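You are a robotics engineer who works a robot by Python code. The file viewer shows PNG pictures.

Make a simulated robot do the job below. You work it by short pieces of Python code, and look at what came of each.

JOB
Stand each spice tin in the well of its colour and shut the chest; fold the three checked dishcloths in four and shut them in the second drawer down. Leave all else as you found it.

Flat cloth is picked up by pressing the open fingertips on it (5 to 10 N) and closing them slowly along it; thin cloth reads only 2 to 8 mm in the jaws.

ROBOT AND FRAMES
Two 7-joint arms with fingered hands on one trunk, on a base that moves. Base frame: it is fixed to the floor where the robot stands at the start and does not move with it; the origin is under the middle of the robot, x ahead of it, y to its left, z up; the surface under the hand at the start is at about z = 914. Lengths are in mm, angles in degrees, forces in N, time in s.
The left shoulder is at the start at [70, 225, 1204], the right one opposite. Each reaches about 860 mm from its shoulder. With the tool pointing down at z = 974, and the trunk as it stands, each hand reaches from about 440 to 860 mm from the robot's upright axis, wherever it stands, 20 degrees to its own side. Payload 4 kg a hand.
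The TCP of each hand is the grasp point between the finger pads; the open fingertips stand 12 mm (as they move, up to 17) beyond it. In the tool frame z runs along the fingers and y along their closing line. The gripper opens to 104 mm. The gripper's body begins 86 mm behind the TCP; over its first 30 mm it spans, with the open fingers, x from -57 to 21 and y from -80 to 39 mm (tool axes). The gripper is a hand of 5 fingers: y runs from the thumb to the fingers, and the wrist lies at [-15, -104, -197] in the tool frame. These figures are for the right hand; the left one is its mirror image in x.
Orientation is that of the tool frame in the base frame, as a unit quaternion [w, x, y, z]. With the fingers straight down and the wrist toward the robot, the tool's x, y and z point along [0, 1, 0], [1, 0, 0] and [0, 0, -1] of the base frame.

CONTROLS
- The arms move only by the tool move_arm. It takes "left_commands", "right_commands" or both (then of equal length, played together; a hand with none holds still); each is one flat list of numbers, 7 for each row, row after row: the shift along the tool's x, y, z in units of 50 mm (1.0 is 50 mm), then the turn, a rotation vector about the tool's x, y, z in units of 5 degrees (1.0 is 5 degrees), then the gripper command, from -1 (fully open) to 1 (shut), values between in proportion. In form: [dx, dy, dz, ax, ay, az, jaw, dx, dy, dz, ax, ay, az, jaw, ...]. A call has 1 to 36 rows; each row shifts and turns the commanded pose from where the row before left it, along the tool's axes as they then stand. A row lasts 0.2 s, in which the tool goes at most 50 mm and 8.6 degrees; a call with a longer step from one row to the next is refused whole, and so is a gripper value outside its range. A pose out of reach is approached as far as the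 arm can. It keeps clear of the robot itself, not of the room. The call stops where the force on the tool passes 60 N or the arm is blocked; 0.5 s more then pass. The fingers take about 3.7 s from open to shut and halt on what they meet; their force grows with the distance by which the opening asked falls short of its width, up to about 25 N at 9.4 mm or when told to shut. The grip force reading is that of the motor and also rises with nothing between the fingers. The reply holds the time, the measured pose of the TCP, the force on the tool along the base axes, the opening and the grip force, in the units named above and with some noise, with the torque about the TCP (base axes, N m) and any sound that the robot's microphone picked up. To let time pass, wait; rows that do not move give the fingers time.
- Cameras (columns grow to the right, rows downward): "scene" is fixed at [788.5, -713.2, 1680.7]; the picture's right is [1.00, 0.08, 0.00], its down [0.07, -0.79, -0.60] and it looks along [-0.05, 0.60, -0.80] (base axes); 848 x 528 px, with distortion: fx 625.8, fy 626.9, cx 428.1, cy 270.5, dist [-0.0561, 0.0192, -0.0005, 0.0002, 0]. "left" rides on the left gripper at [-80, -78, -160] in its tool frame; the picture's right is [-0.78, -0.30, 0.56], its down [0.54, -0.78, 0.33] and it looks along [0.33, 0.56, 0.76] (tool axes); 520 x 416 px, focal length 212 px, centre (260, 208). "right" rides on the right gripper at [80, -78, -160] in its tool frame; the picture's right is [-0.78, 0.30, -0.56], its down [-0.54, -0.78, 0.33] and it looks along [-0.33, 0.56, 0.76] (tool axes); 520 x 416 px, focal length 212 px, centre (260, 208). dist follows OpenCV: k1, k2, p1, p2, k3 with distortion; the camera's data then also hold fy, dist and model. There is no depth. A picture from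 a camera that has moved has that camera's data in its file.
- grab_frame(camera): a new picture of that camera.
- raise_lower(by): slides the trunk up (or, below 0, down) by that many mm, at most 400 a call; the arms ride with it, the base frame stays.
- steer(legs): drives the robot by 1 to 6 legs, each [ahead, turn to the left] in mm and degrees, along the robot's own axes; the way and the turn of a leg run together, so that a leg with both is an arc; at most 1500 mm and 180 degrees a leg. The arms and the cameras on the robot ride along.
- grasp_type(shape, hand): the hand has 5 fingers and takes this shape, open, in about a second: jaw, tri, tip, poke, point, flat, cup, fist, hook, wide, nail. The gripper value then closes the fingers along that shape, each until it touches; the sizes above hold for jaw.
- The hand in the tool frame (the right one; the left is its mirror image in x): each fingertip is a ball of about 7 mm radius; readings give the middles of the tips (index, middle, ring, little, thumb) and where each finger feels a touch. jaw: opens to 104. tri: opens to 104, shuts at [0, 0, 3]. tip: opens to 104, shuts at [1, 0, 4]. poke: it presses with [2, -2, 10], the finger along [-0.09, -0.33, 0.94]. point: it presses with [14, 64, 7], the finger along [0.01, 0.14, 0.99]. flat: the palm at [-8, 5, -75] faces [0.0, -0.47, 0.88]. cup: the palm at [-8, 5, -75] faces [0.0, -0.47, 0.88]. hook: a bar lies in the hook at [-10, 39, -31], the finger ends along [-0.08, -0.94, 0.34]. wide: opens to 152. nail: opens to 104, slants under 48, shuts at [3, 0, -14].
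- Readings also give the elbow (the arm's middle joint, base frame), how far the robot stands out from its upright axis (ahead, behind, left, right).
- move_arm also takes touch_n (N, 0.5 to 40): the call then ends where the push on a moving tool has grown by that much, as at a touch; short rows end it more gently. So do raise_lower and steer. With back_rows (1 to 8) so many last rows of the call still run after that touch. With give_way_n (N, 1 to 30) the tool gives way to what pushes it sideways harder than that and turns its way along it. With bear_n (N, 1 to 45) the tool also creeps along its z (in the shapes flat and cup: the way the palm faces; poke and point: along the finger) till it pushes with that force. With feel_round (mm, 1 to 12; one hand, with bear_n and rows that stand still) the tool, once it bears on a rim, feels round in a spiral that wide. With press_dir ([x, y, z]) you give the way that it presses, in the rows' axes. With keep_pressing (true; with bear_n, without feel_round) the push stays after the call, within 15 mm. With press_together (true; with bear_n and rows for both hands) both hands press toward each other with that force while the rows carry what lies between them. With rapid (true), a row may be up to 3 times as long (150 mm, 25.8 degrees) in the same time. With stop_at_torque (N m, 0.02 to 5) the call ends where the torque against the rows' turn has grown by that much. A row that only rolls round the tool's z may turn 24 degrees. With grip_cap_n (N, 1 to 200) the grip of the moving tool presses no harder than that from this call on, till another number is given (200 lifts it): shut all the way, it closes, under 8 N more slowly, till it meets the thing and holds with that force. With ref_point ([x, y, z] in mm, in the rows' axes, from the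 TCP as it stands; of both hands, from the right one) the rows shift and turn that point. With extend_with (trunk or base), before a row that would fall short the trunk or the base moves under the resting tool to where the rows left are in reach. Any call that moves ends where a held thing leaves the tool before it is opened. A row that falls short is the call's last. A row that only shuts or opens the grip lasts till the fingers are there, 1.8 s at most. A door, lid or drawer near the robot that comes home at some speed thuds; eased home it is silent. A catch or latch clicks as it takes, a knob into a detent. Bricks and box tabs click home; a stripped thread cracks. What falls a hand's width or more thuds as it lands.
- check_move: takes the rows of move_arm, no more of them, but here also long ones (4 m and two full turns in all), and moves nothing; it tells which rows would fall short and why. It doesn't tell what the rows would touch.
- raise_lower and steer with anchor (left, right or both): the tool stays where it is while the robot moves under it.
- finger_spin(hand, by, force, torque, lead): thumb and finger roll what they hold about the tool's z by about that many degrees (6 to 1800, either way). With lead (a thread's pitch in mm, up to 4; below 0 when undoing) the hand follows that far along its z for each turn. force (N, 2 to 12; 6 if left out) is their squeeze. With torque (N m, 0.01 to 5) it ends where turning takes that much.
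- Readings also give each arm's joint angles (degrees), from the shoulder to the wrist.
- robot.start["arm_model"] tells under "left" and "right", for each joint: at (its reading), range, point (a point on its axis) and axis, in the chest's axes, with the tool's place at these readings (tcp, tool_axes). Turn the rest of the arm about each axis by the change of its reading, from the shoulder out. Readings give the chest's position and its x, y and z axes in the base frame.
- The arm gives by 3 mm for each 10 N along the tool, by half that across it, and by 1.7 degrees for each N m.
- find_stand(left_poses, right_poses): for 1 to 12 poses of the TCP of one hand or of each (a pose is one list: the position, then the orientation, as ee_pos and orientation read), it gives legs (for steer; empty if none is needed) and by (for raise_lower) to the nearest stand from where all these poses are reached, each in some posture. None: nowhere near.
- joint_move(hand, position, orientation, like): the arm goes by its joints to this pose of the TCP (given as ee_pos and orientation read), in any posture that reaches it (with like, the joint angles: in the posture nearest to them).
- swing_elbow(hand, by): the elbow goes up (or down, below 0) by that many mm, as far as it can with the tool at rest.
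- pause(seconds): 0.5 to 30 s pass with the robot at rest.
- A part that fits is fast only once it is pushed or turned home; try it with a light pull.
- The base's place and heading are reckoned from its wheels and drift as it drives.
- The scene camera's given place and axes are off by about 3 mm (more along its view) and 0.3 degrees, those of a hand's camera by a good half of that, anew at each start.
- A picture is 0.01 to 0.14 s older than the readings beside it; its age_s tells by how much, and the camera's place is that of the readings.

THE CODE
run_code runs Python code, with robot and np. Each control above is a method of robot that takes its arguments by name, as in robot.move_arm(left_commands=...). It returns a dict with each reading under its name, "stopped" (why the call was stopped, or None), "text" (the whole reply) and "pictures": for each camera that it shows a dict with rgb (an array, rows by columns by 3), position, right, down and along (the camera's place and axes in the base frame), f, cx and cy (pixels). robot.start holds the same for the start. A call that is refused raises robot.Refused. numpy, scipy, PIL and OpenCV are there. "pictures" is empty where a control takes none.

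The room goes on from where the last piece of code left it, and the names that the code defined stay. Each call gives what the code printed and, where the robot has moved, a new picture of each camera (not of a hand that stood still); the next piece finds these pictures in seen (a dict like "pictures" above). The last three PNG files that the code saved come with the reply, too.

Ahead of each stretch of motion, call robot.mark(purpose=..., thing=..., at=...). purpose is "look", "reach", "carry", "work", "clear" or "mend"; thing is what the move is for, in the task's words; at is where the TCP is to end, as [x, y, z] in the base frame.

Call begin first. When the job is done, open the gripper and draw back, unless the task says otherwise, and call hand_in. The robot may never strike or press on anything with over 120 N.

Request:
begin()

```text
The code runs in /workdir/runs/start0.
time_s: 0.0
left_ee_pos: [531.5, 100.0, 1072.9]
left_orientation: [0.0, 0.707, 0.707, 0.0]
left_contact_force: [0.0, 0.0, 0.0]
left_wrist_torque: [0.0, 0.0, 0.0]
left_grip_width: 103.8
left_grip_force: 0.0
left_shape: jaw
left_fingertips: [[-6.4, 58.9, 3.6], [10.3, 59.4, 3.5], [28.1, 60.4, -0.7], [43.2, 56.4, -19.1], [-0.1, -58.7, 2.5]]
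left_joint angles: [82.7, 35.3, -68.9, 114.7, 55.1, -97.5, 70.3]
left_elbow: [349.0, 400.0, 1175.0]
right_ee_pos: [493.1, -311.8, 1079.1]
right_orientation: [0.0, 0.707, 0.707, 0.0]
right_contact_force: [0.0, 0.0, 0.0]
right_wrist_torque: [0.0, 0.0, 0.0]
right_grip_width: 103.8
right_grip_force: 0.0
right_shape: jaw
right_fingertips: [[5.7, 58.5, 3.1], [-11.1, 59.3, 3.9], [-28.0, 58.5, 0.6], [-43.0, 57.8, -18.8], [0.6, -58.7, 1.5]]
right_joint angles: [-17.2, 126.3, 14.3, 122.7, 83.8, -41.4, 57.7]
right_elbow: [148.0, -488.0, 1388.0]
trunk travel left (down, up): [-699.0, 241.0]
robot x, y, heading: [-2.9, -2.6, 0.1]
stands out: [610.0, 270.0, 470.0, 570.0]
chest position: [0.2, -0.1, 1203.5]
chest axes: [[1.0, 0.0, -0.0002], [0.0, 1.0, 0.0001], [0.0002, -0.0001, 1.0]]
at 0 s; pictures: scene, right, left
```

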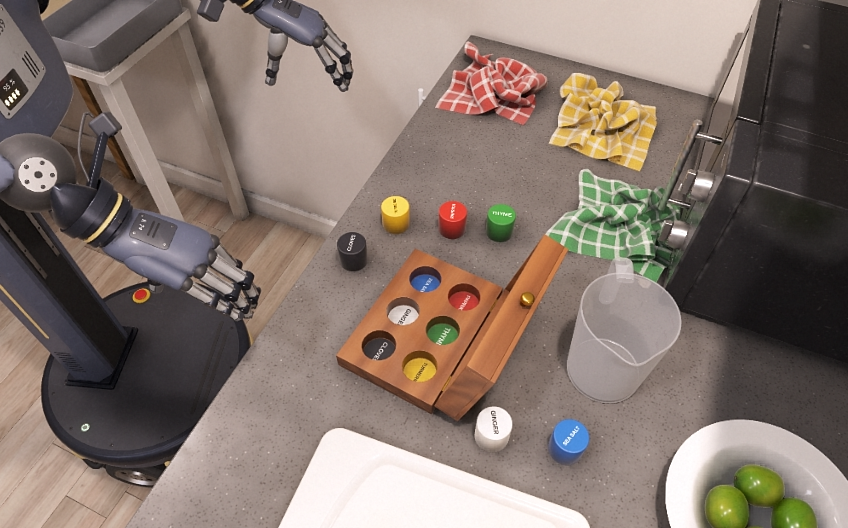

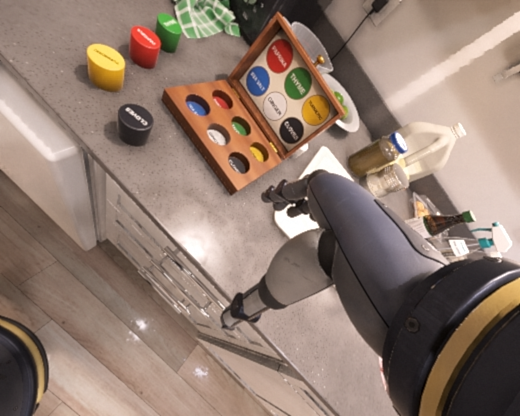

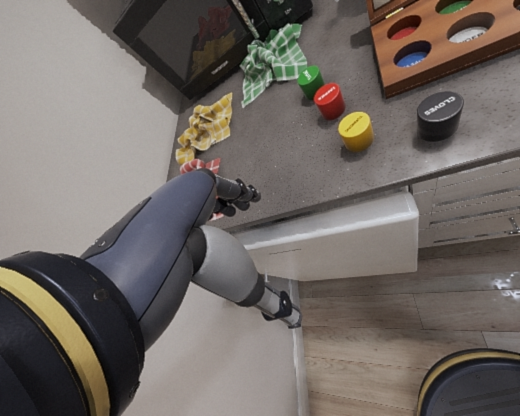

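```python
import os, json
from PIL import Image
print(os.getcwd())
s=robot.start
for k,v in s.items():
    if k=='pictures':
        for c,p in v.items():
            print(c,{kk:(vv if kk!='rgb' else vv.shape) for kk,vv in p.items()})
    else: print(k, v if k!='text' else '')
for c,p in s['pictures'].items():
    im=Image.fromarray(p['rgb']); im=im.resize((im.width*2,im.height*2),Image.LANCZOS); im.save(f'start_{c}.png')
```

```text
/workdir/runs/start0
stopped None
text 
time_s 0.0
left_ee_pos [531.5, 100.0, 1072.9]
left_orientation [0.0, 0.707, 0.707, 0.0]
left_contact_force [0.0, 0.0, 0.0]
left_wrist_torque [0.0, 0.0, 0.0]
left_grip_width 103.8
left_grip_force 0.0
left_shape jaw
left_fingertips [[-6.4, 58.9, 3.6], [10.3, 59.4, 3.5], [28.1, 60.4, -0.7], [43.2, 56.4, -19.1], [-0.1, -58.7, 2.5]]
left_joint angles [82.7, 35.3, -68.9, 114.7, 55.1, -97.5, 70.3]
left_elbow [349.0, 400.0, 1175.0]
right_ee_pos [493.1, -311.8, 1079.1]
right_orientation [0.0, 0.707, 0.707, 0.0]
right_contact_force [0.0, 0.0, 0.0]
right_wrist_torque [0.0, 0.0, 0.0]
right_grip_width 103.8
right_grip_force 0.0
right_shape jaw
right_fingertips [[5.7, 58.5, 3.1], [-11.1, 59.3, 3.9], [-28.0, 58.5, 0.6], [-43.0, 57.8, -18.8], [0.6, -58.7, 1.5]]
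right_joint angles [-17.2, 126.3, 14.3, 122.7, 83.8, -41.4, 57.7]
right_elbow [148.0, -488.0, 1388.0]
trunk travel left (down, up) [-699.0, 241.0]
robot x, y, heading [-2.9, -2.6, 0.1]
stands out [610.0, 270.0, 470.0, 570.0]
chest position [0.2, -0.1, 1203.5]
chest axes [[1.0, 0.0, -0.0002], [0.0, 1.0, 0.0001], [0.0002, -0.0001, 1.0]]
scene {'position': array([ 788.5, -713.2, 1680.7]), 'right': array([0.9964, 0.0842, 0.    ]), 'down': array([ 0.0671, -0.7944, -0.6037]), 'along': array([-0.0508,  0.6015, -0.7972]), 'f': 625.8, 'cx': 428.1, 'cy': 270.5, 'fy': 626.9, 'dist': array([-0.0561,  0.0192, -0.0005,  0.0002,  0.    ]), 'model': 'radial', 'age_s': 0.102, 'rgb': (528, 848, 3)}
right {'position': array([ 415.5, -232. , 1239.7]), 'right': array([ 0.296 , -0.7764,  0.5564]), 'down': array([-0.7772, -0.5344, -0.3323]), 'along': array([ 0.5553, -0.3342, -0.7616]), 'f': 212.4, 'cx': 260.0, 'cy': 208.0, 'age_s': 0.035, 'rgb': (416, 520, 3)}
left {'position': array([ 453.7,   20.5, 1233.4]), 'right': array([-0.2969, -0.7762, -0.5562]), 'down': array([-0.7763,  0.5354, -0.3327]), 'along': array([ 0.5561,  0.333 , -0.7615]), 'f': 212.4, 'cx': 260.0, 'cy': 208.0, 'age_s': 0.053, 'rgb': (416, 520, 3)}
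arm_model {'left': {'at': [82.69, 35.29, -68.91, 114.7, 55.08, -97.45, 70.27], 'range': [[-66.0, 170.0], [-23.0, 147.0], [-147.0, 147.0], [2.0, 144.0], [-164.0, 164.0], [-115.0, 115.0], [-172.0, 172.0]], 'point': [[69.8, 155.1, 0.1], [69.8, 225.1, 0.1], [149.9, 282.3, -10.2], [348.6, 400.5, -28.4], [386.9, 312.1, 2.4], [426.7, 115.3, 66.8], [459.8, 115.3, 22.9]], 'axis': [[0.0, -1.0, 0.0001], [0.127, 0.0001, 0.9919], [-0.8096, -0.5777, 0.1037], [0.0877, -0.2938, -0.9518], [-0.1889, 0.9333, -0.3054], [-0.7518, -0.3375, -0.5665], [-0.602, 0.0005, 0.7985]], 'slides': [False, False, False, False, False, False, False], 'tcp': [531.2, 100.2, -130.4], 'tool_axes': [[0.0003, 1.0, -0.0004], [1.0, -0.0003, 0.0002], [0.0002, -0.0004, -1.0]]}, 'right': {'at': [-17.25, 126.25, 14.32, 122.73, 83.84, -41.36, 57.69], 'range': [[-66.0, 170.0], [-23.0, 147.0], [-147.0, 147.0], [2.0, 144.0], [-164.0, 164.0], [-115.0, 115.0], [-172.0, 172.0]], 'point': [[69.8, -154.9, 0.1], [69.8, -224.9, 0.1], [87.1, -304.7, 56.0], [147.3, -488.1, 184.6], [233.7, -444.6, 154.6], [388.3, -326.8, 73.1], [421.4, -326.7, 29.2]], 'axis': [[0.0, -1.0, 0.0001], [-0.9551, 0.0, 0.2964], [0.1753, -0.8064, 0.5648], [-0.0046, 0.573, 0.8195], [0.7334, 0.5591, -0.3868], [0.6754, -0.5343, 0.5084], [0.6017, 0.0007, -0.7987]], 'slides': [False, False, False, False, False, False, False], 'tcp': [492.7, -311.6, -124.1], 'tool_axes': [[-0.0006, 1.0, 0.0004], [1.0, 0.0006, -0.0001], [-0.0001, 0.0004, -1.0]]}}
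at 0 s; pictures: start_scene.png, start_right.png, start_left.png
```

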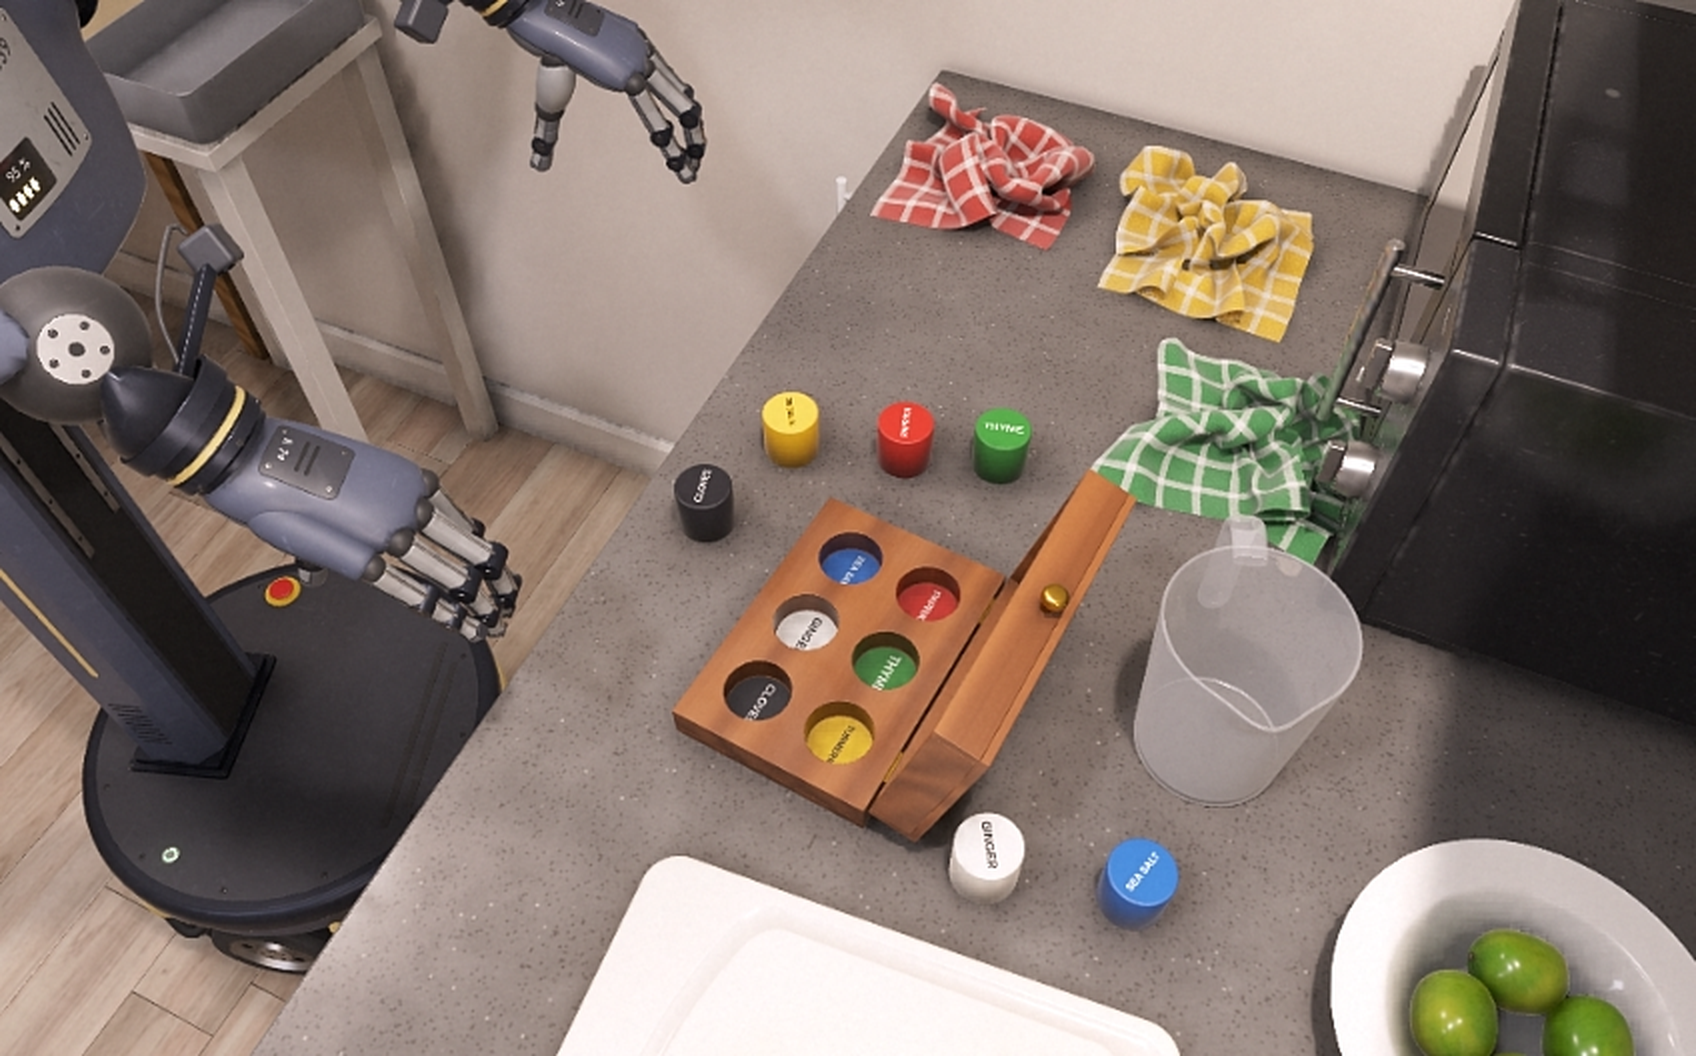

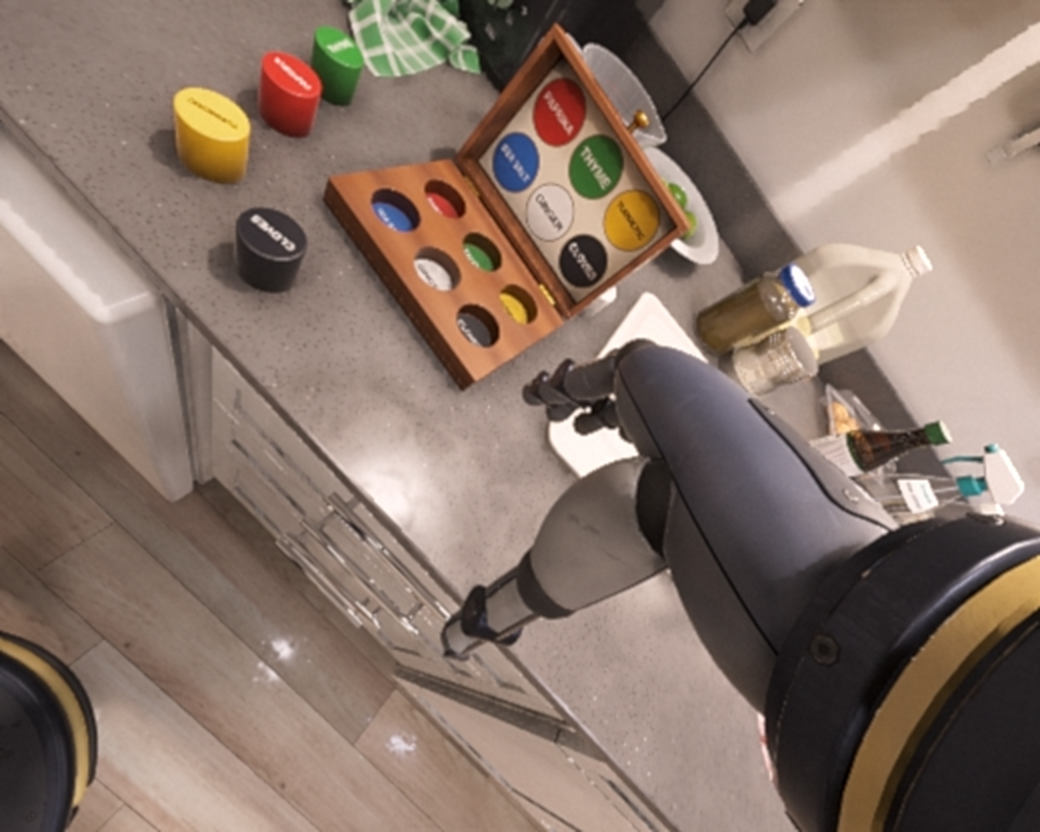

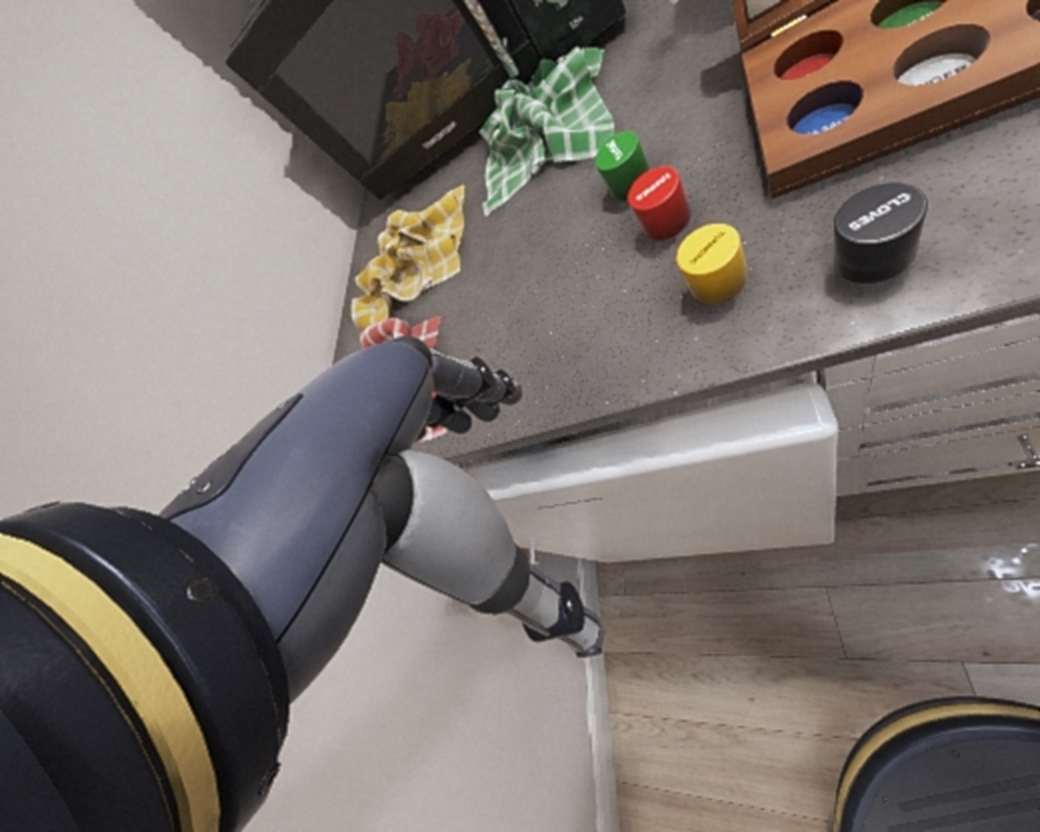

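```python
import cv2
from scipy.spatial.transform import Rotation as Rot, Slerp
np.set_printoptions(precision=1,suppress=True,linewidth=160)
def ray(p,u,v):
    fx=p['f']; fy=p.get('fy',fx)
    K=np.array([[fx,0,p['cx']],[0,fy,p['cy']],[0,0,1.]])
    d=np.array(p.get('dist',np.zeros(5)),float)
    n=cv2.undistortPoints(np.array([[[u,v]]],float),K,d)[0,0]
    r=np.array(p['right'])*n[0]+np.array(p['down'])*n[1]+np.array(p['along'])
    return np.array(p['position'],float), r/np.linalg.norm(r)
def onz(p,u,v,z=914):
    o,r=ray(p,u,v); return o+r*(z-o[2])/r[2]
def onplane(p,u,v,p0,n):
    o,r=ray(p,u,v); n=np.array(n,float); return o+r*np.dot(np.array(p0)-o,n)/np.dot(r,n)
def proj(p,X):
    X=np.atleast_2d(np.array(X,float))-np.array(p['position'])
    x=X@np.array(p['right']); y=X@np.array(p['down']); z=X@np.array(p['along'])
    x=x/z;y=y/z
    d=np.array(p.get('dist',np.zeros(5)),float)
    r2=x*x+y*y
    k=1+d[0]*r2+d[1]*r2**2+d[4]*r2**3
    xd=x*k+2*d[2]*x*y+d[3]*(r2+2*x*x); yd=y*k+d[2]*(r2+2*y*y)+2*d[3]*x*y
    return np.stack([p['f']*xd+p['cx'],p.get('fy',p['f'])*yd+p['cy']],1)
def tri(obs):
    A=np.zeros((3,3));b=np.zeros(3)
    rs=[ray(*o) for o in obs]
    for o,r in rs:
        M=np.eye(3)-np.outer(r,r);A+=M;b+=M@o
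    X=np.linalg.solve(A,b)
    return X,[round(float(np.linalg.norm(np.cross(X-o,r))),1) for o,r in rs]
def crop(p,box,scale,name,grid=20,pts=None):
    from PIL import ImageDraw
    im=Image.fromarray(p['rgb'] if isinstance(p,dict) else p).crop(box)
    im=im.resize((int(im.width*scale),int(im.height*scale)),Image.BICUBIC)
    d=ImageDraw.Draw(im)
    if grid:
        for u in range((box[0]//grid+1)*grid,box[2],grid):
            x=(u+.5-box[0])*scale; d.line([x,0,x,8],fill=(0,255,255)); d.text((x+2,8),str(u),fill=(0,255,255))
        for v in range((box[1]//grid+1)*grid,box[3],grid):
            y=(v+.5-box[1])*scale; d.line([0,y,8,y],fill=(0,255,255)); d.text((10,y-5),str(v),fill=(0,255,255))
    if pts is not None:
        for u,v in pts:
            x=(u+.5-box[0])*scale;y=(v+.5-box[1])*scale
            d.ellipse([x-1.5,y-1.5,x+1.5,y+1.5],fill=(255,0,255))
    im.save(name)
def ortho(p,xr,yr,z,name=None,s=2.0,grid=50,pts=None):
    # top view: image up = +x, image left = +y
    xs=np.arange(xr[1],xr[0],-1/s); ys=np.arange(yr[1],yr[0],-1/s)
    Y,X=np.meshgrid(ys,xs)
    P=np.stack([X.ravel(),Y.ravel(),np.full(X.size,z)],1)
    uv=proj(p,P).astype(np.float32)
    dep=(P-np.array(p['position']))@np.array(p['along'])
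    uv[dep<1]=-10
    im=cv2.remap(p['rgb'],uv[:,0].reshape(X.shape),uv[:,1].reshape(X.shape),cv2.INTER_CUBIC)
    if name:
        from PIL import ImageDraw
        I=Image.fromarray(im); d=ImageDraw.Draw(I)
        if grid:
          for x in range(int(np.ceil(xr[0]/grid))*grid,int(xr[1]),grid):
            for y in range(int(np.ceil(yr[0]/grid))*grid,int(yr[1]),grid):
                u=(yr[1]-y)*s; v=(xr[1]-x)*s
                d.line([u-3,v,u+3,v],fill=(0,255,255)); d.line([u,v-3,u,v+3],fill=(0,255,255))
          for x in range(int(np.ceil(xr[0]/grid))*grid,int(xr[1]),grid): d.text((2,(xr[1]-x)*s-5),str(x),fill=(0,255,255))
          for y in range(int(np.ceil(yr[0]/grid))*grid,int(yr[1]),grid): d.text(((yr[1]-y)*s-8,2),str(y),fill=(0,255,255))
        if pts is not None:
            for q in pts:
                u=(yr[1]-q[1])*s; v=(xr[1]-q[0])*s; d.ellipse([u-3,v-3,u+3,v+3],outline=(255,0,255))
        I.save(name)
    return im
S0=s['pictures']['scene'];R0=s['pictures']['right'];L0=s['pictures']['left']
ortho(S0,(300,1300),(-600,750),914,'o.png',s=1.1)
crop(S0,(320,180,620,480),4,'c1.png')
for nm,uv in dict(edge1=(471,35),edge2=(335,225),edge3=(127,527),wall=(712,96)).items(): print(nm,onz(S0,*uv))
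```

```text
edge1 [778.5 510.7 914. ]
edge2 [580.7 -55.  914. ]
edge3 [ 414.2 -546.6  914. ]
wall [1264.   344.2  914. ]
at 0 s; pictures: o.png, c1.png
```

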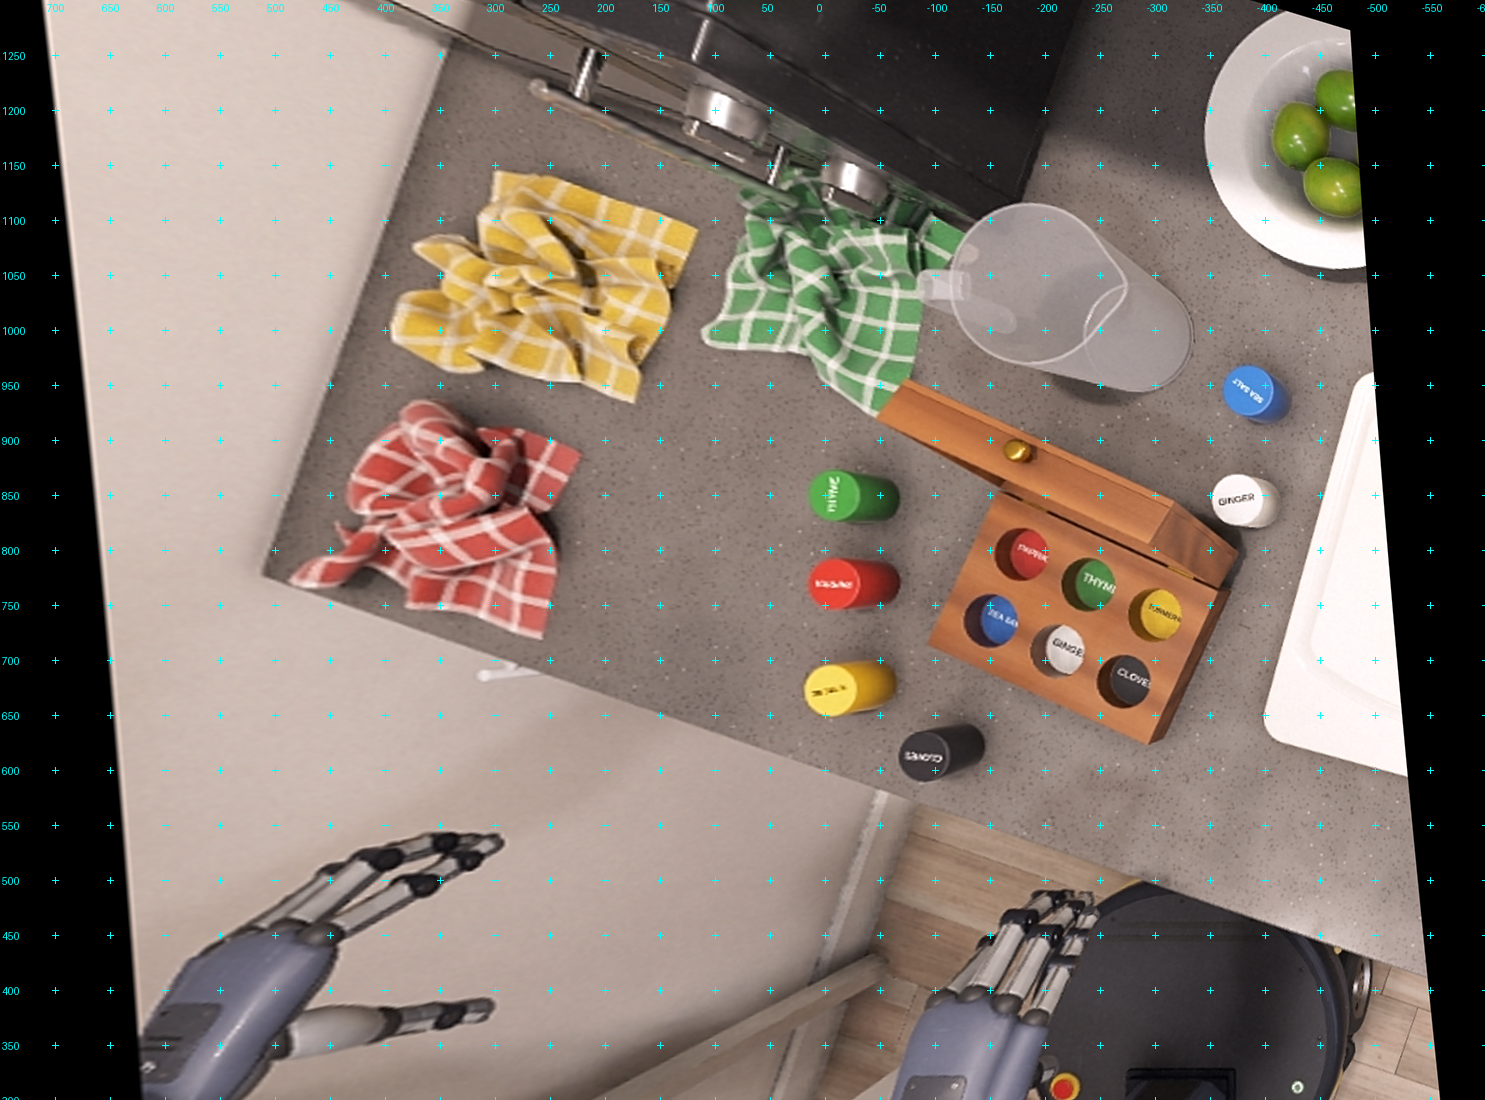

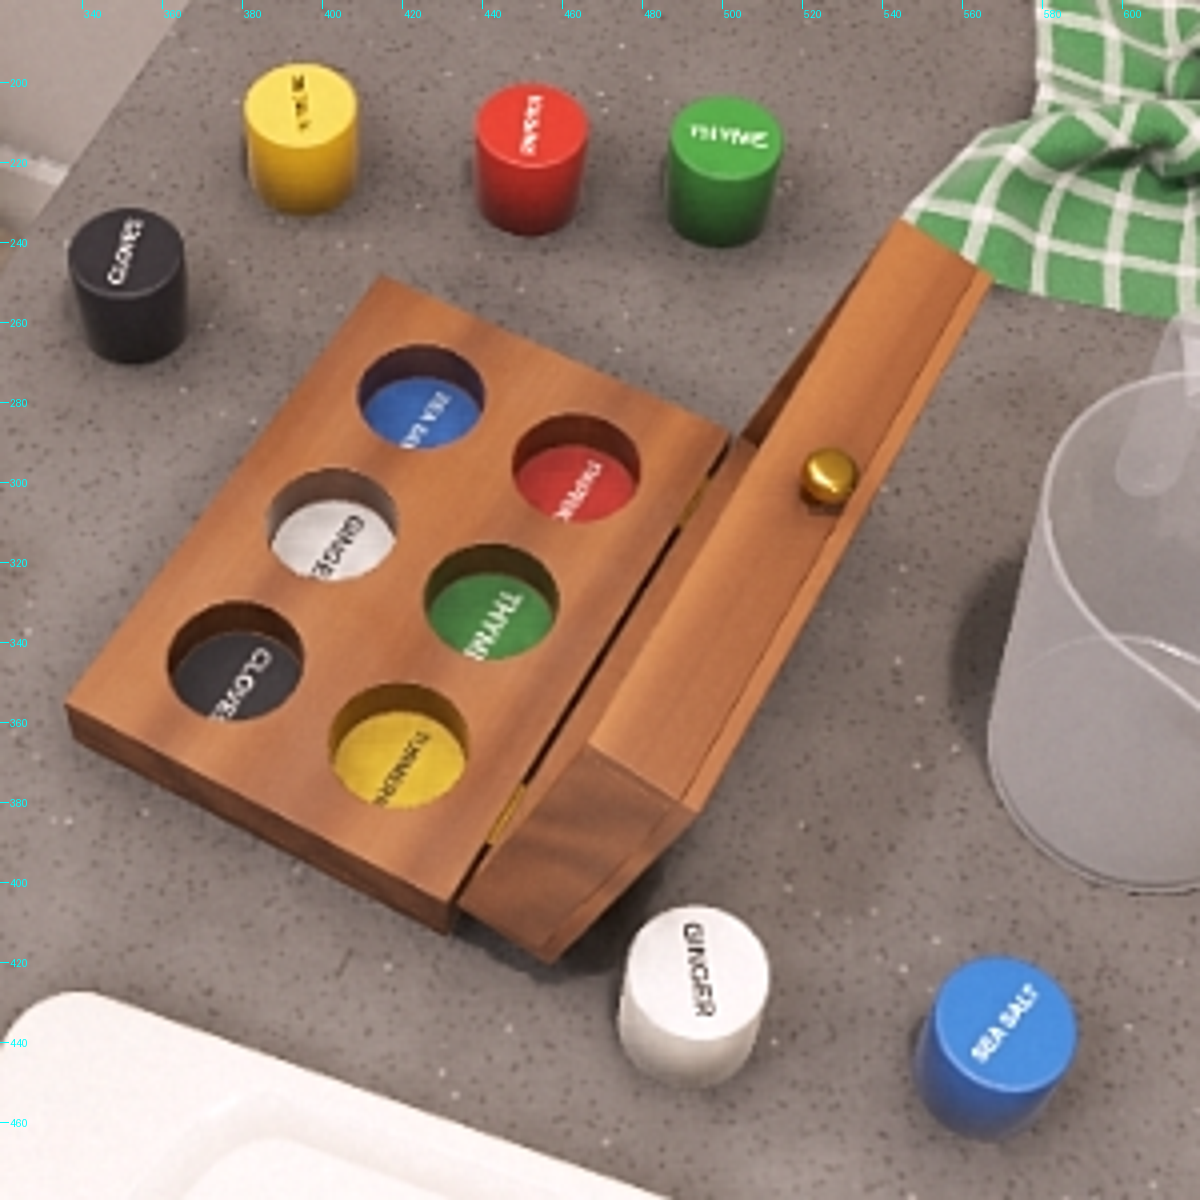

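```python
crop(R0,(70,0,370,210),4.5,'c1.png')
crop(L0,(280,0,520,270),4.5,'c2.png')
crop(R0,(60,130,330,416),4,'c3.png')
```

```text
at 0 s; pictures: c1.png, c2.png, c3.png
```

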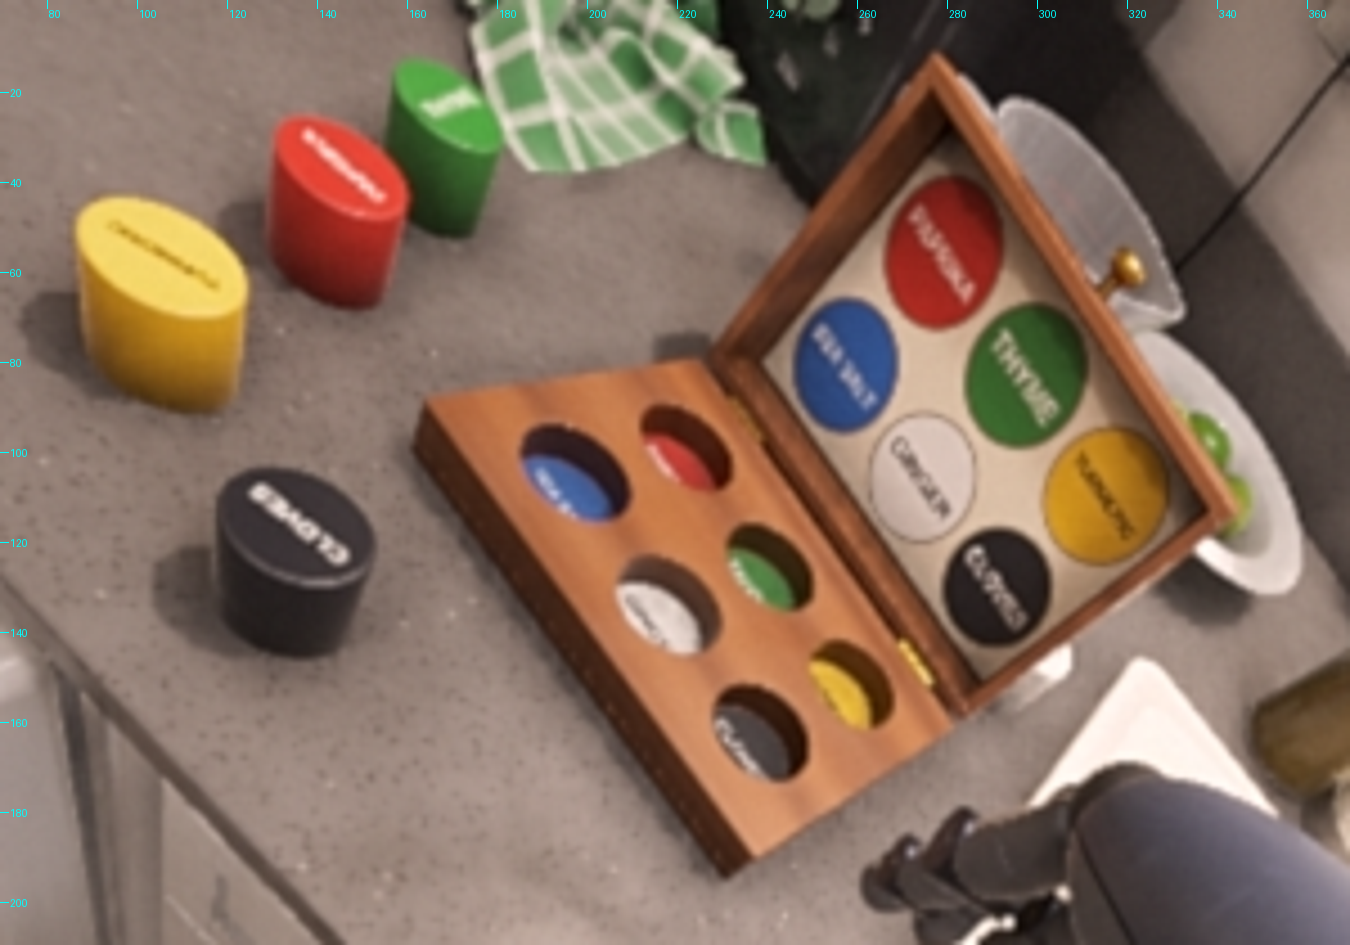

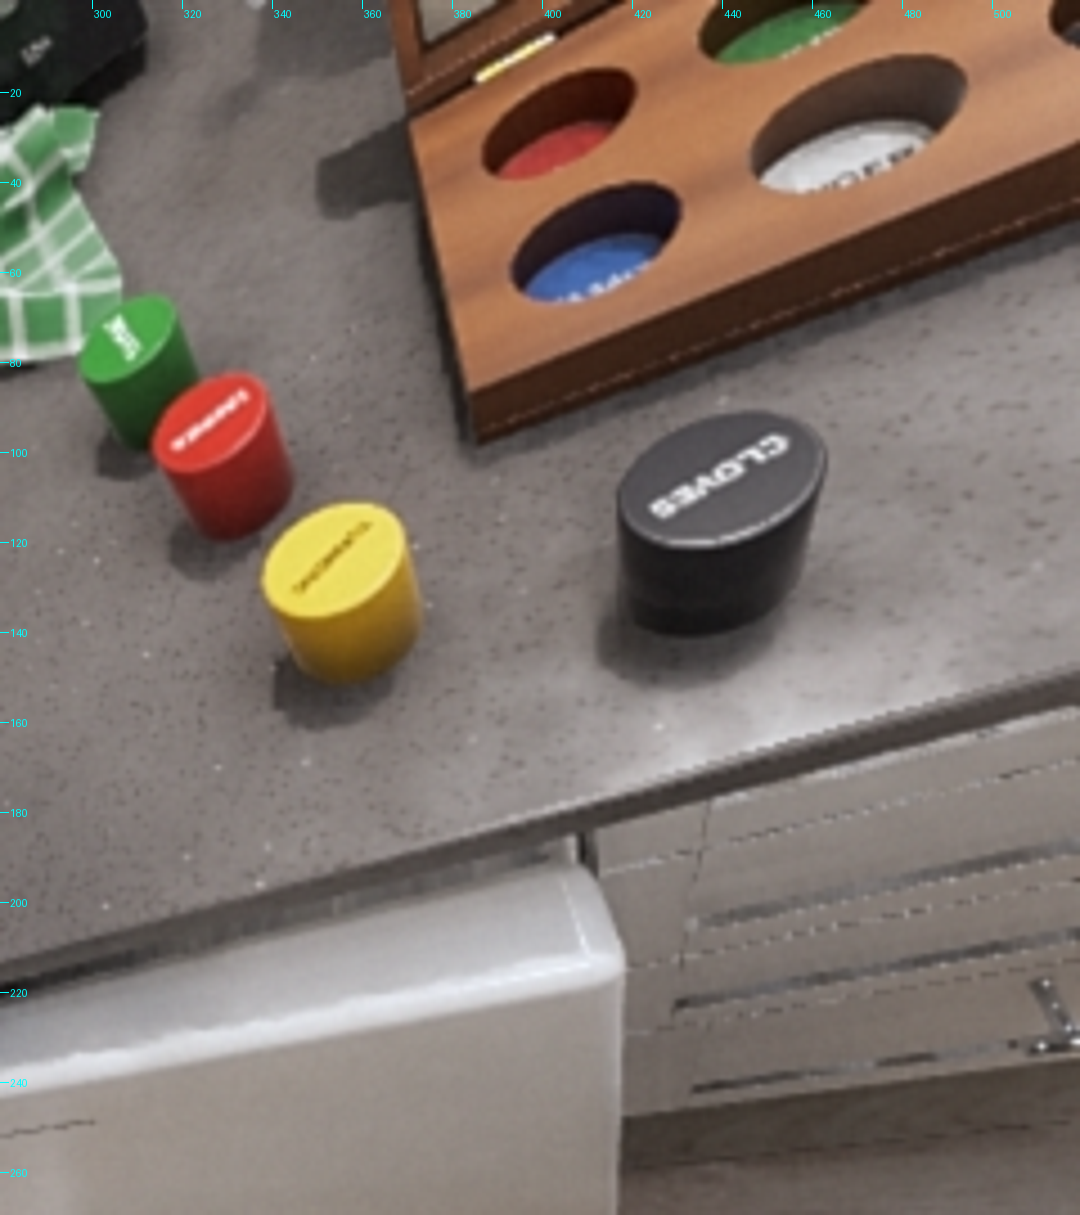

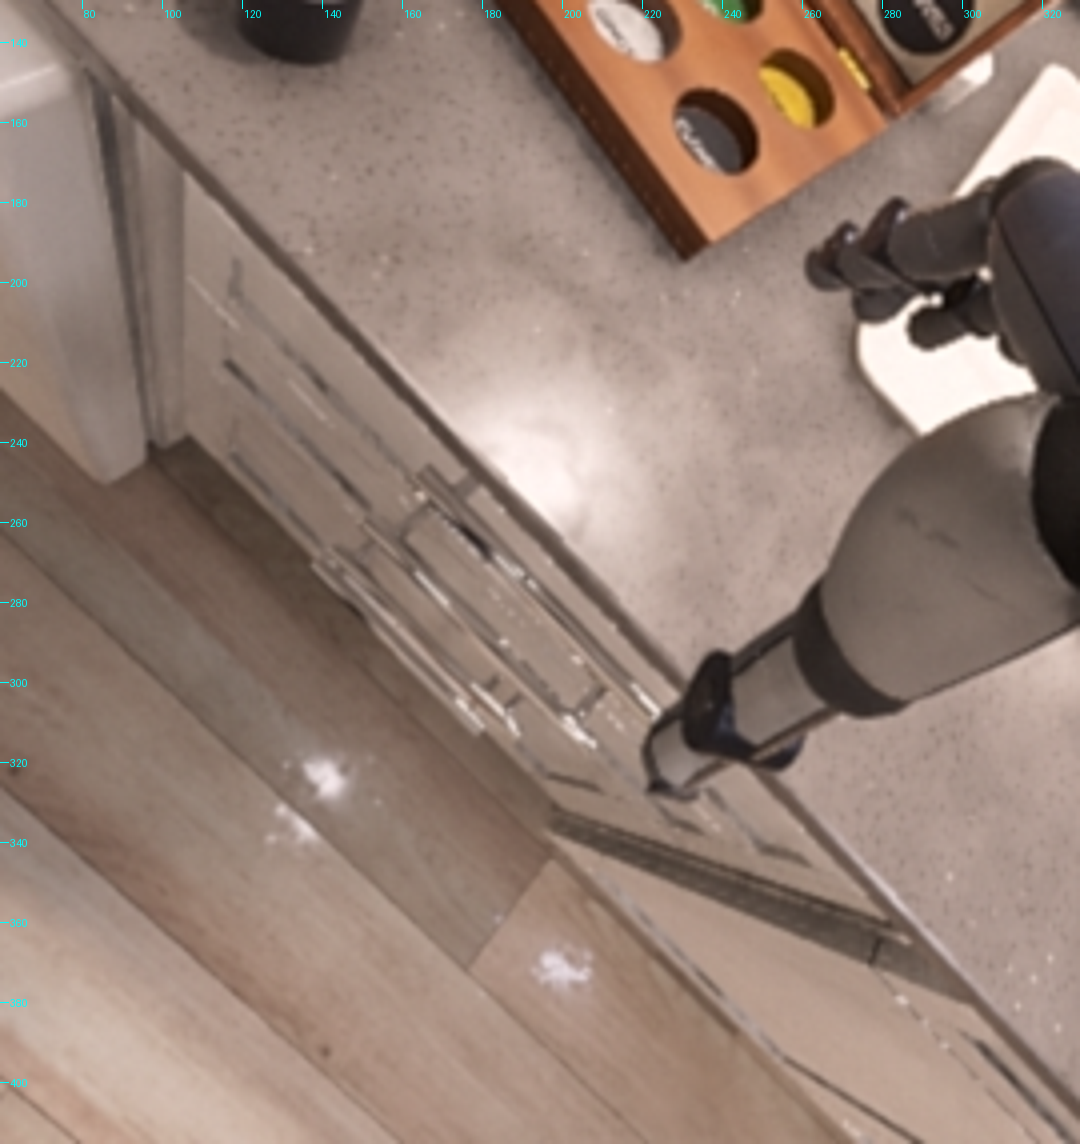

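```python
cs=lambda x,y:(320+x/4-.5,180+y/4-.5)
cr=lambda x,y:(70+x/4.5-.5,y/4.5-.5)
cl=lambda x,y:(280+x/4.5-.5,y/4.5-.5)
F={
'tin_y':[(S0,*cs(301,105)),(R0,*cr(162,258)),(L0,*cl(335,560))],
'tin_r':[(S0,*cs(532,124)),(R0,*cr(341,168)),(L0,*cl(211,422))],
'tin_g':[(S0,*cs(726,137)),(R0,*cr(448,105)),(L0,*cl(129,339))],
'tin_k':[(S0,*cs(127.5,251)),(R0,*cr(296,526)),(L0,*cl(722,480))],
'w_b':[(S0,*cs(421.5,396)),(R0,*cr(575,472)),(L0,*cl(597,242))],
'w_r':[(S0,*cs(576,468)),(R0,*cr(686,448)),(L0,*cl(559,124))],
'w_w':[(S0,*cs(332,524)),(R0,*cr(667,604)),(L0,*cl(859,124))],
'w_g':[(S0,*cs(491,601)),(R0,*cr(770,567))],
'w_k':[(S0,*cs(235,661)),(R0,*cr(760,732))],
'w_y':[(S0,*cs(398,746)),(R0,*cr(850,685))],
'cFL':[(S0,*cs(381,275)),(R0,*cr(427,400)),(L0,*cl(471,391))],
'cFR':[(S0,*cs(66,706)),(R0,*cr(752,858))],
'cFRb':[(S0,*cs(72,739)),(R0,*cr(728,879))],
'cBL':[(S0,*cs(728,428)),(R0,*cr(700,359)),(L0,*cl(409,121))],
'cBR':[(S0,*cs(449,903)),(R0,*cr(951,730))],
'lidL':[(S0,*cs(902,219)),(R0,*cr(936,52))],
'lidR':[(S0,*cs(588,746)),(R0,*cr(1236,512))],
'knob':[(S0,*cs(828,476)),(R0,*cr(1126,266))],
}
P={}
for k,o in F.items():
    X,e=tri(o);P[k]=X;print(k,X,e)
```

```text
tin_y [680.8 -49.2 962.3] [0.7, 1.2, 0.9]
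tin_r [771.1 -51.6 962.3] [0.4, 1.0, 0.8]
tin_g [845.9 -51.3 961.8] [0.3, 1.3, 1.2]
tin_k [ 625.1 -127.8  961.9] [1.0, 1.2, 1.1]
w_b [ 739.  -172.5  946. ] [1.3, 1.5, 0.8]
w_r [ 796.9 -198.9  945.4] [1.6, 1.5, 0.7]
w_w [ 712.6 -230.   945.3] [1.6, 1.6, 0.5]
w_g [ 770.4 -257.2  946.2] [1.7, 1.7]
w_k [ 686.1 -288.3  946.4] [1.9, 1.9]
w_y [ 744.  -314.7  944.6] [2.1, 2.1]
cFL [ 719.3 -118.4  946.2] [1.3, 2.0, 1.8]
cFR [ 631.9 -309.2  944.6] [2.3, 2.3]
cFRb [ 631.8 -309.8  923.3] [2.6, 2.6]
cBL [ 851.2 -178.6  947.6] [1.8, 1.7, 1.9]
cBR [ 765.1 -369.8  944.2] [1.5, 1.5]
lidL [ 891.  -197.3 1089.7] [1.3, 1.3]
lidR [ 803.4 -387.8 1088.8] [2.3, 2.3]
knob [ 866.5 -300.8 1097.1] [1.9, 1.9]
at 0 s; pictures: none, as the robot has not moved
```

```python
from scipy.ndimage import map_coordinates, gaussian_filter
from scipy.optimize import least_squares
def edgepts(p,c,r,n=72,w=2.0,angs=None):
    img=p['rgb'].astype(float)
    a=np.linspace(0,2*np.pi,n,endpoint=False) if angs is None else angs
    X=np.stack([c[0]+r*np.cos(a),c[1]+r*np.sin(a),np.full(len(a),c[2])],1)
    X2=np.stack([c[0]+r*np.cos(a+.01),c[1]+r*np.sin(a+.01),np.full(len(a),c[2])],1)
    u=proj(p,X);t=proj(p,X2)-u;t/=np.linalg.norm(t,axis=1)[:,None];nn=np.stack([t[:,1],-t[:,0]],1)
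    ss=np.arange(-w-.5,w+.51,.1);out=[];st=[]
    for i in range(len(a)):
        q=u[i]+ss[:,None]*nn[i]
        if q.min()<1 or q[:,0].max()>img.shape[1]-2 or q[:,1].max()>img.shape[0]-2: continue
        v=np.stack([map_coordinates(img[...,k],[q[:,1],q[:,0]],order=1) for k in range(3)],1)
        g=np.linalg.norm(v[10:]-v[:-10],axis=1); g=np.convolve(g,np.ones(5)/5,'same')
        j=np.argmax(g)
        if 2<j<len(g)-3: out.append(u[i]+ss[j+5]*nn[i]); st.append(g[j])
    return np.array(out),np.array(st)
def fitcirc(p,c,r,w=2.0,fixr=None,it=3,angs=None):
    c=np.array(c,float)
    for _ in range(it):
        e,st=edgepts(p,c,r,w=w,angs=angs)
        Q=np.array([onz(p,*q,z=c[2])[:2] for q in e])
        f=lambda x:(np.linalg.norm(Q-x[:2],axis=1)-(x[2] if fixr is None else fixr))*np.sqrt(np.minimum(st,40)/40)
        o=least_squares(f,[c[0],c[1],r],loss='cauchy',f_scale=0.5)
        c[:2]=o.x[:2]; r=o.x[2] if fixr is None else fixr
    return c,r,np.median(np.abs(o.fun)),e
P['tin_w']=onz(S0,*cs(697,972),962);P['tin_b']=onz(S0,*cs(1003,1023),962)
C0={}
for k in ['tin_y','tin_r','tin_g','tin_k','tin_w','tin_b','w_b','w_r','w_w','w_g','w_k','w_y']:
    for nm,p in (('S',S0),('R',R0),('L',L0)):
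        if k in F:
            ob=[o for o in F[k] if o[0] is p]
            if not ob: continue
            z=962 if k[0]=='t' else 945.5
            c=onz(p,*ob[0][1:],z)
        elif nm=='S': c=P[k]
        else: continue
        c,r,res,e=fitcirc(p,c,21.5 if k[0]=='t' else 23.5)
        C0[k,nm]=(c,r,e)
        print(k,nm,c,round(r,2),round(res,2))
for k,uv in dict(tin_y=cs(304,213),tin_r=cs(529,235),tin_g=cs(720,246),tin_k=cs(132,363),tin_w=cs(690,1089),tin_b=cs(985,1137)).items():
    c,r,_=C0[k,'S']
    for z in (910,914,918,922):
        X=onz(S0,*uv,z); print(k,z,round(np.linalg.norm(X[:2]-c[:2]),1),end='; ')
    print()
```

```text
tin_y S [679.9 -49.  962. ] 21.89 0.25
tin_y R [683.2 -50.1 962. ] 21.89 0.21
tin_y L [681.6 -47.5 962. ] 21.49 0.22
tin_r S [770.7 -52.3 962. ] 21.65 0.24
tin_r R [773.3 -52.6 962. ] 21.95 0.35
tin_r L [771.2 -50.  962. ] 21.79 0.43
tin_g S [846.4 -52.2 962. ] 21.73 0.3
tin_g R [847.8 -51.8 962. ] 21.4 0.35
tin_g L [844.4 -49.8 962. ] 21.05 0.5
tin_k S [ 623.7 -129.   962. ] 21.74 0.32
tin_k R [ 626.6 -129.3  962. ] 21.39 0.22
tin_k L [ 626.  -126.2  962. ] 21.08 0.26
tin_w S [ 842.5 -395.8  962. ] 21.74 0.16
tin_b S [ 935.6 -405.2  962. ] 21.22 0.15
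w_b S [ 738.1 -173.4  945.5] 23.29 0.2
w_b R [ 742.4 -172.9  945.5] 22.45 0.26
w_b L [ 740.  -171.3  945.5] 22.73 0.19
w_r S [ 796.1 -200.3  945.5] 23.31 0.19
w_r R [ 800.  -199.   945.5] 22.49 0.29
w_r L [ 797.3 -197.5  945.5] 22.62 0.2
w_w S [ 711.8 -231.5  945.5] 23.35 0.29
w_w R [ 715.4 -230.3  945.5] 22.96 0.43
w_w L [ 713.6 -228.7  945.5] 22.98 0.23
w_g S [ 769.7 -258.3  945.5] 23.33 0.17
w_g R [ 773.7 -256.7  945.5] 22.36 0.34
w_k S [ 685.2 -289.5  945.5] 23.27 0.2
w_k R [ 689.  -288.   945.5] 22.65 0.32
w_y S [ 743.2 -316.3  945.5] 23.25 0.26
w_y R [ 747.5 -314.6  945.5] 22.21 0.68
tin_y 910 10.9; tin_y 914 14.3; tin_y 918 17.7; tin_y 922 21.2; 
tin_r 910 11.5; tin_r 914 14.9; tin_r 918 18.2; tin_r 922 21.6; 
tin_g 910 11.1; tin_g 914 14.4; tin_g 918 17.7; tin_g 922 21.1; 
tin_k 910 12.0; tin_k 914 15.0; tin_k 918 18.0; tin_k 922 21.0; 
tin_w 910 17.1; tin_w 914 18.6; tin_w 918 20.1; tin_w 922 21.7; 
tin_b 910 16.1; tin_b 914 17.5; tin_b 918 19.0; tin_b 922 20.5;
at 0 s; pictures: none, as the robot has not moved
```

```python
def hp(im,s=2):
    g=im.astype(float).mean(2); g=gaussian_filter(g,1.5*s/2)-gaussian_filter(g,5*s); return g
def match(p,q,xr,yr,z,m=10,s=2):
    a=hp(ortho(p,xr,yr,z,s=s)); b=hp(ortho(q,(xr[0]-m,xr[1]+m),(yr[0]-m,yr[1]+m),z,s=s))
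    r=cv2.matchTemplate(b.astype(np.float32),a.astype(np.float32),cv2.TM_CCOEFF_NORMED)
    i,j=np.unravel_index(r.argmax(),r.shape)
    return (-(i/s-m),-(j/s-m),round(float(r.max()),2))
for z in (914,918,922,926):
    print(z,'S-R',match(S0,R0,(560,620),(-290,-190),z,m=16),'S-L',match(S0,L0,(680,800),(20,130),z,m=16),'S-L',match(S0,L0,(600,650),(-240,-170),z,m=16),'L-R',match(L0,R0,(590,650),(-240,-180),z,m=16))
for z in (914,922):
  print(z,[onz(S0,*uv,z) for uv in ((471,35),(335,225),(127,527))])
  print(z,[onz(L0,*uv,z) for uv in (cl(0,963),cl(570,806),cl(1070,667))])
  print(z,[onz(R0,*uv,z) for uv in (cr(0,572),cr(345,940))])
```

```text
914 S-R (np.float64(8.5), np.float64(-2.0), 0.77) S-L (np.float64(6.5), np.float64(-5.0), 0.72) S-L (np.float64(6.5), np.float64(-3.5), 0.17) L-R (np.float64(2.5), np.float64(-11.0), 0.15)
918 S-R (np.float64(5.0), np.float64(0.5), 0.78) S-L (np.float64(2.5), np.float64(-1.5), 0.69) S-L (np.float64(3.5), np.float64(2.0), 0.16) L-R (np.float64(-0.5), np.float64(-12.0), 0.16)
922 S-R (np.float64(2.0), np.float64(3.0), 0.76) S-L (np.float64(-1.5), np.float64(2.0), 0.62) S-L (np.float64(0.5), np.float64(8.0), 0.15) L-R (np.float64(-5.0), np.float64(-11.5), 0.15)
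926 S-R (np.float64(-1.5), np.float64(5.5), 0.71) S-L (np.float64(-5.5), np.float64(5.5), 0.54) S-L (np.float64(-2.5), np.float64(13.5), 0.15) L-R (np.float64(-4.0), np.float64(-16.0), 0.16)
914 [array([778.5, 510.7, 914. ]), array([580.7, -55. , 914. ]), array([ 414.2, -546.6,  914. ])]
914 [array([651.6, 127.7, 914. ]), array([587.2, -59.5, 914. ]), array([ 553. , -160.3,  914. ])]
914 [array([584.4, -69.1, 914. ]), array([ 536.9, -207.1,  914. ])]
922 [array([778.6, 497.9, 922. ]), array([582.9, -61.9, 922. ]), array([ 418.1, -548.3,  922. ])]
922 [array([646.6, 125. , 922. ]), array([583.9, -57.5, 922. ]), array([ 550.5, -155.8,  922. ])]
922 [array([580.2, -73.1, 922. ]), array([ 533.9, -207.8,  922. ])]
at 0 s; pictures: none, as the robot has not moved
```

```python
TH=np.radians(-19.0)
A=np.array([np.cos(TH),np.sin(TH),0]);B=np.array([-np.sin(TH),np.cos(TH),0]);Z=np.array([0,0,1.])
MC=np.stack([A,B,Z],1)
def W(a,b=None,z=None):
    if b is None: return np.array(a,float)@MC.T
    return MC@np.array([a,b,z],float)
def Cc(X): return np.array(X,float)@MC
ZC=920.
from PIL import ImageDraw
def rect(p,o,eu,ev,ur,vr,s,name=None,grid=50,pts=None):
    # image x along eu decreasing from ur[1]; image y along ev decreasing from vr[1]
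    us=np.arange(ur[1],ur[0],-1/s); vs=np.arange(vr[1],vr[0],-1/s)
    U,V=np.meshgrid(us,vs)
    Pp=np.array(o)+U.reshape(-1,1)*eu+V.reshape(-1,1)*ev
    uv=proj(p,Pp).astype(np.float32)
    dep=(Pp-np.array(p['position']))@np.array(p['along']); uv[dep<1]=-10
    if 'dist' in p:
        X=Pp-np.array(p['position']); rr=np.hypot(X@p['right'],X@p['down'])/np.maximum(dep,1); uv[rr>1.1]=-10
    im=cv2.remap(p['rgb'],uv[:,0].reshape(U.shape),uv[:,1].reshape(U.shape),cv2.INTER_CUBIC)
    if name:
        I=Image.fromarray(im); d=ImageDraw.Draw(I)
        if grid:
            gu=range(int(np.ceil(ur[0]/grid))*grid,int(ur[1]),grid); gv=range(int(np.ceil(vr[0]/grid))*grid,int(vr[1]),grid)
            for v in gv:
                for u in gu:
                    x=(ur[1]-u)*s;y=(vr[1]-v)*s
                    d.line([x-3,y,x+3,y],fill=(0,255,255)); d.line([x,y-3,x,y+3],fill=(0,255,255))
                d.text((2,(vr[1]-v)*s-5),str(v),fill=(0,255,255))
            for u in gu: d.text(((ur[1]-u)*s-8,2),str(u),fill=(0,255,255))
        if pts is not None:
            for q in pts:
                x=(ur[1]-q[1])*s;y=(vr[1]-q[0])*s; d.ellipse([x-3,y-3,x+3,y+3],outline=(255,0,255))
        I.save(name)
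    return im
def top(p,ar,br,z=ZC,s=2,name='o.png',grid=50,pts=None): return rect(p,[0,0,z],B,A,br,ar,s,name,grid,pts)
def front(p,a,br,zr,s=1,name='f.png',grid=50): return rect(p,A*a,B,Z,br,zr,s,name,grid)
top(S0,(520,1250),(-450,780),s=1.3)
front(R0,595,(-600,400),(0,940),1.1,'f1.png'); front(L0,595,(-300,800),(0,940),1.1,'f2.png')
for k in P: print(k,Cc(P[k]))
```

```text
tin_y [659.7 175.1 962.3]
tin_r [745.9 202.3 962.3]
tin_g [816.5 226.9 961.8]
tin_k [632.6  82.7 961.9]
w_b [754.9  77.5 946. ]
w_r [818.2  71.3 945.4]
w_w [748.6  14.6 945.3]
w_g [812.1   7.6 946.2]
w_k [742.5 -49.2 946.4]
w_y [805.9 -55.3 944.6]
cFL [718.7 122.2 946.2]
cFR [698.2 -86.6 944.6]
cFRb [698.3 -87.2 923.3]
cBL [863.  108.3 947.6]
cBR [ 843.8 -100.5  944.2]
lidL [ 906.7  103.5 1089.7]
lidR [ 885.8 -105.1 1088.8]
knob [ 917.2   -2.3 1097.1]
tin_w [ 925.1 -100.1  962. ]
tin_b [1015.7  -78.5  962. ]
at 0 s; pictures: o.png, f1.png, f2.png
```

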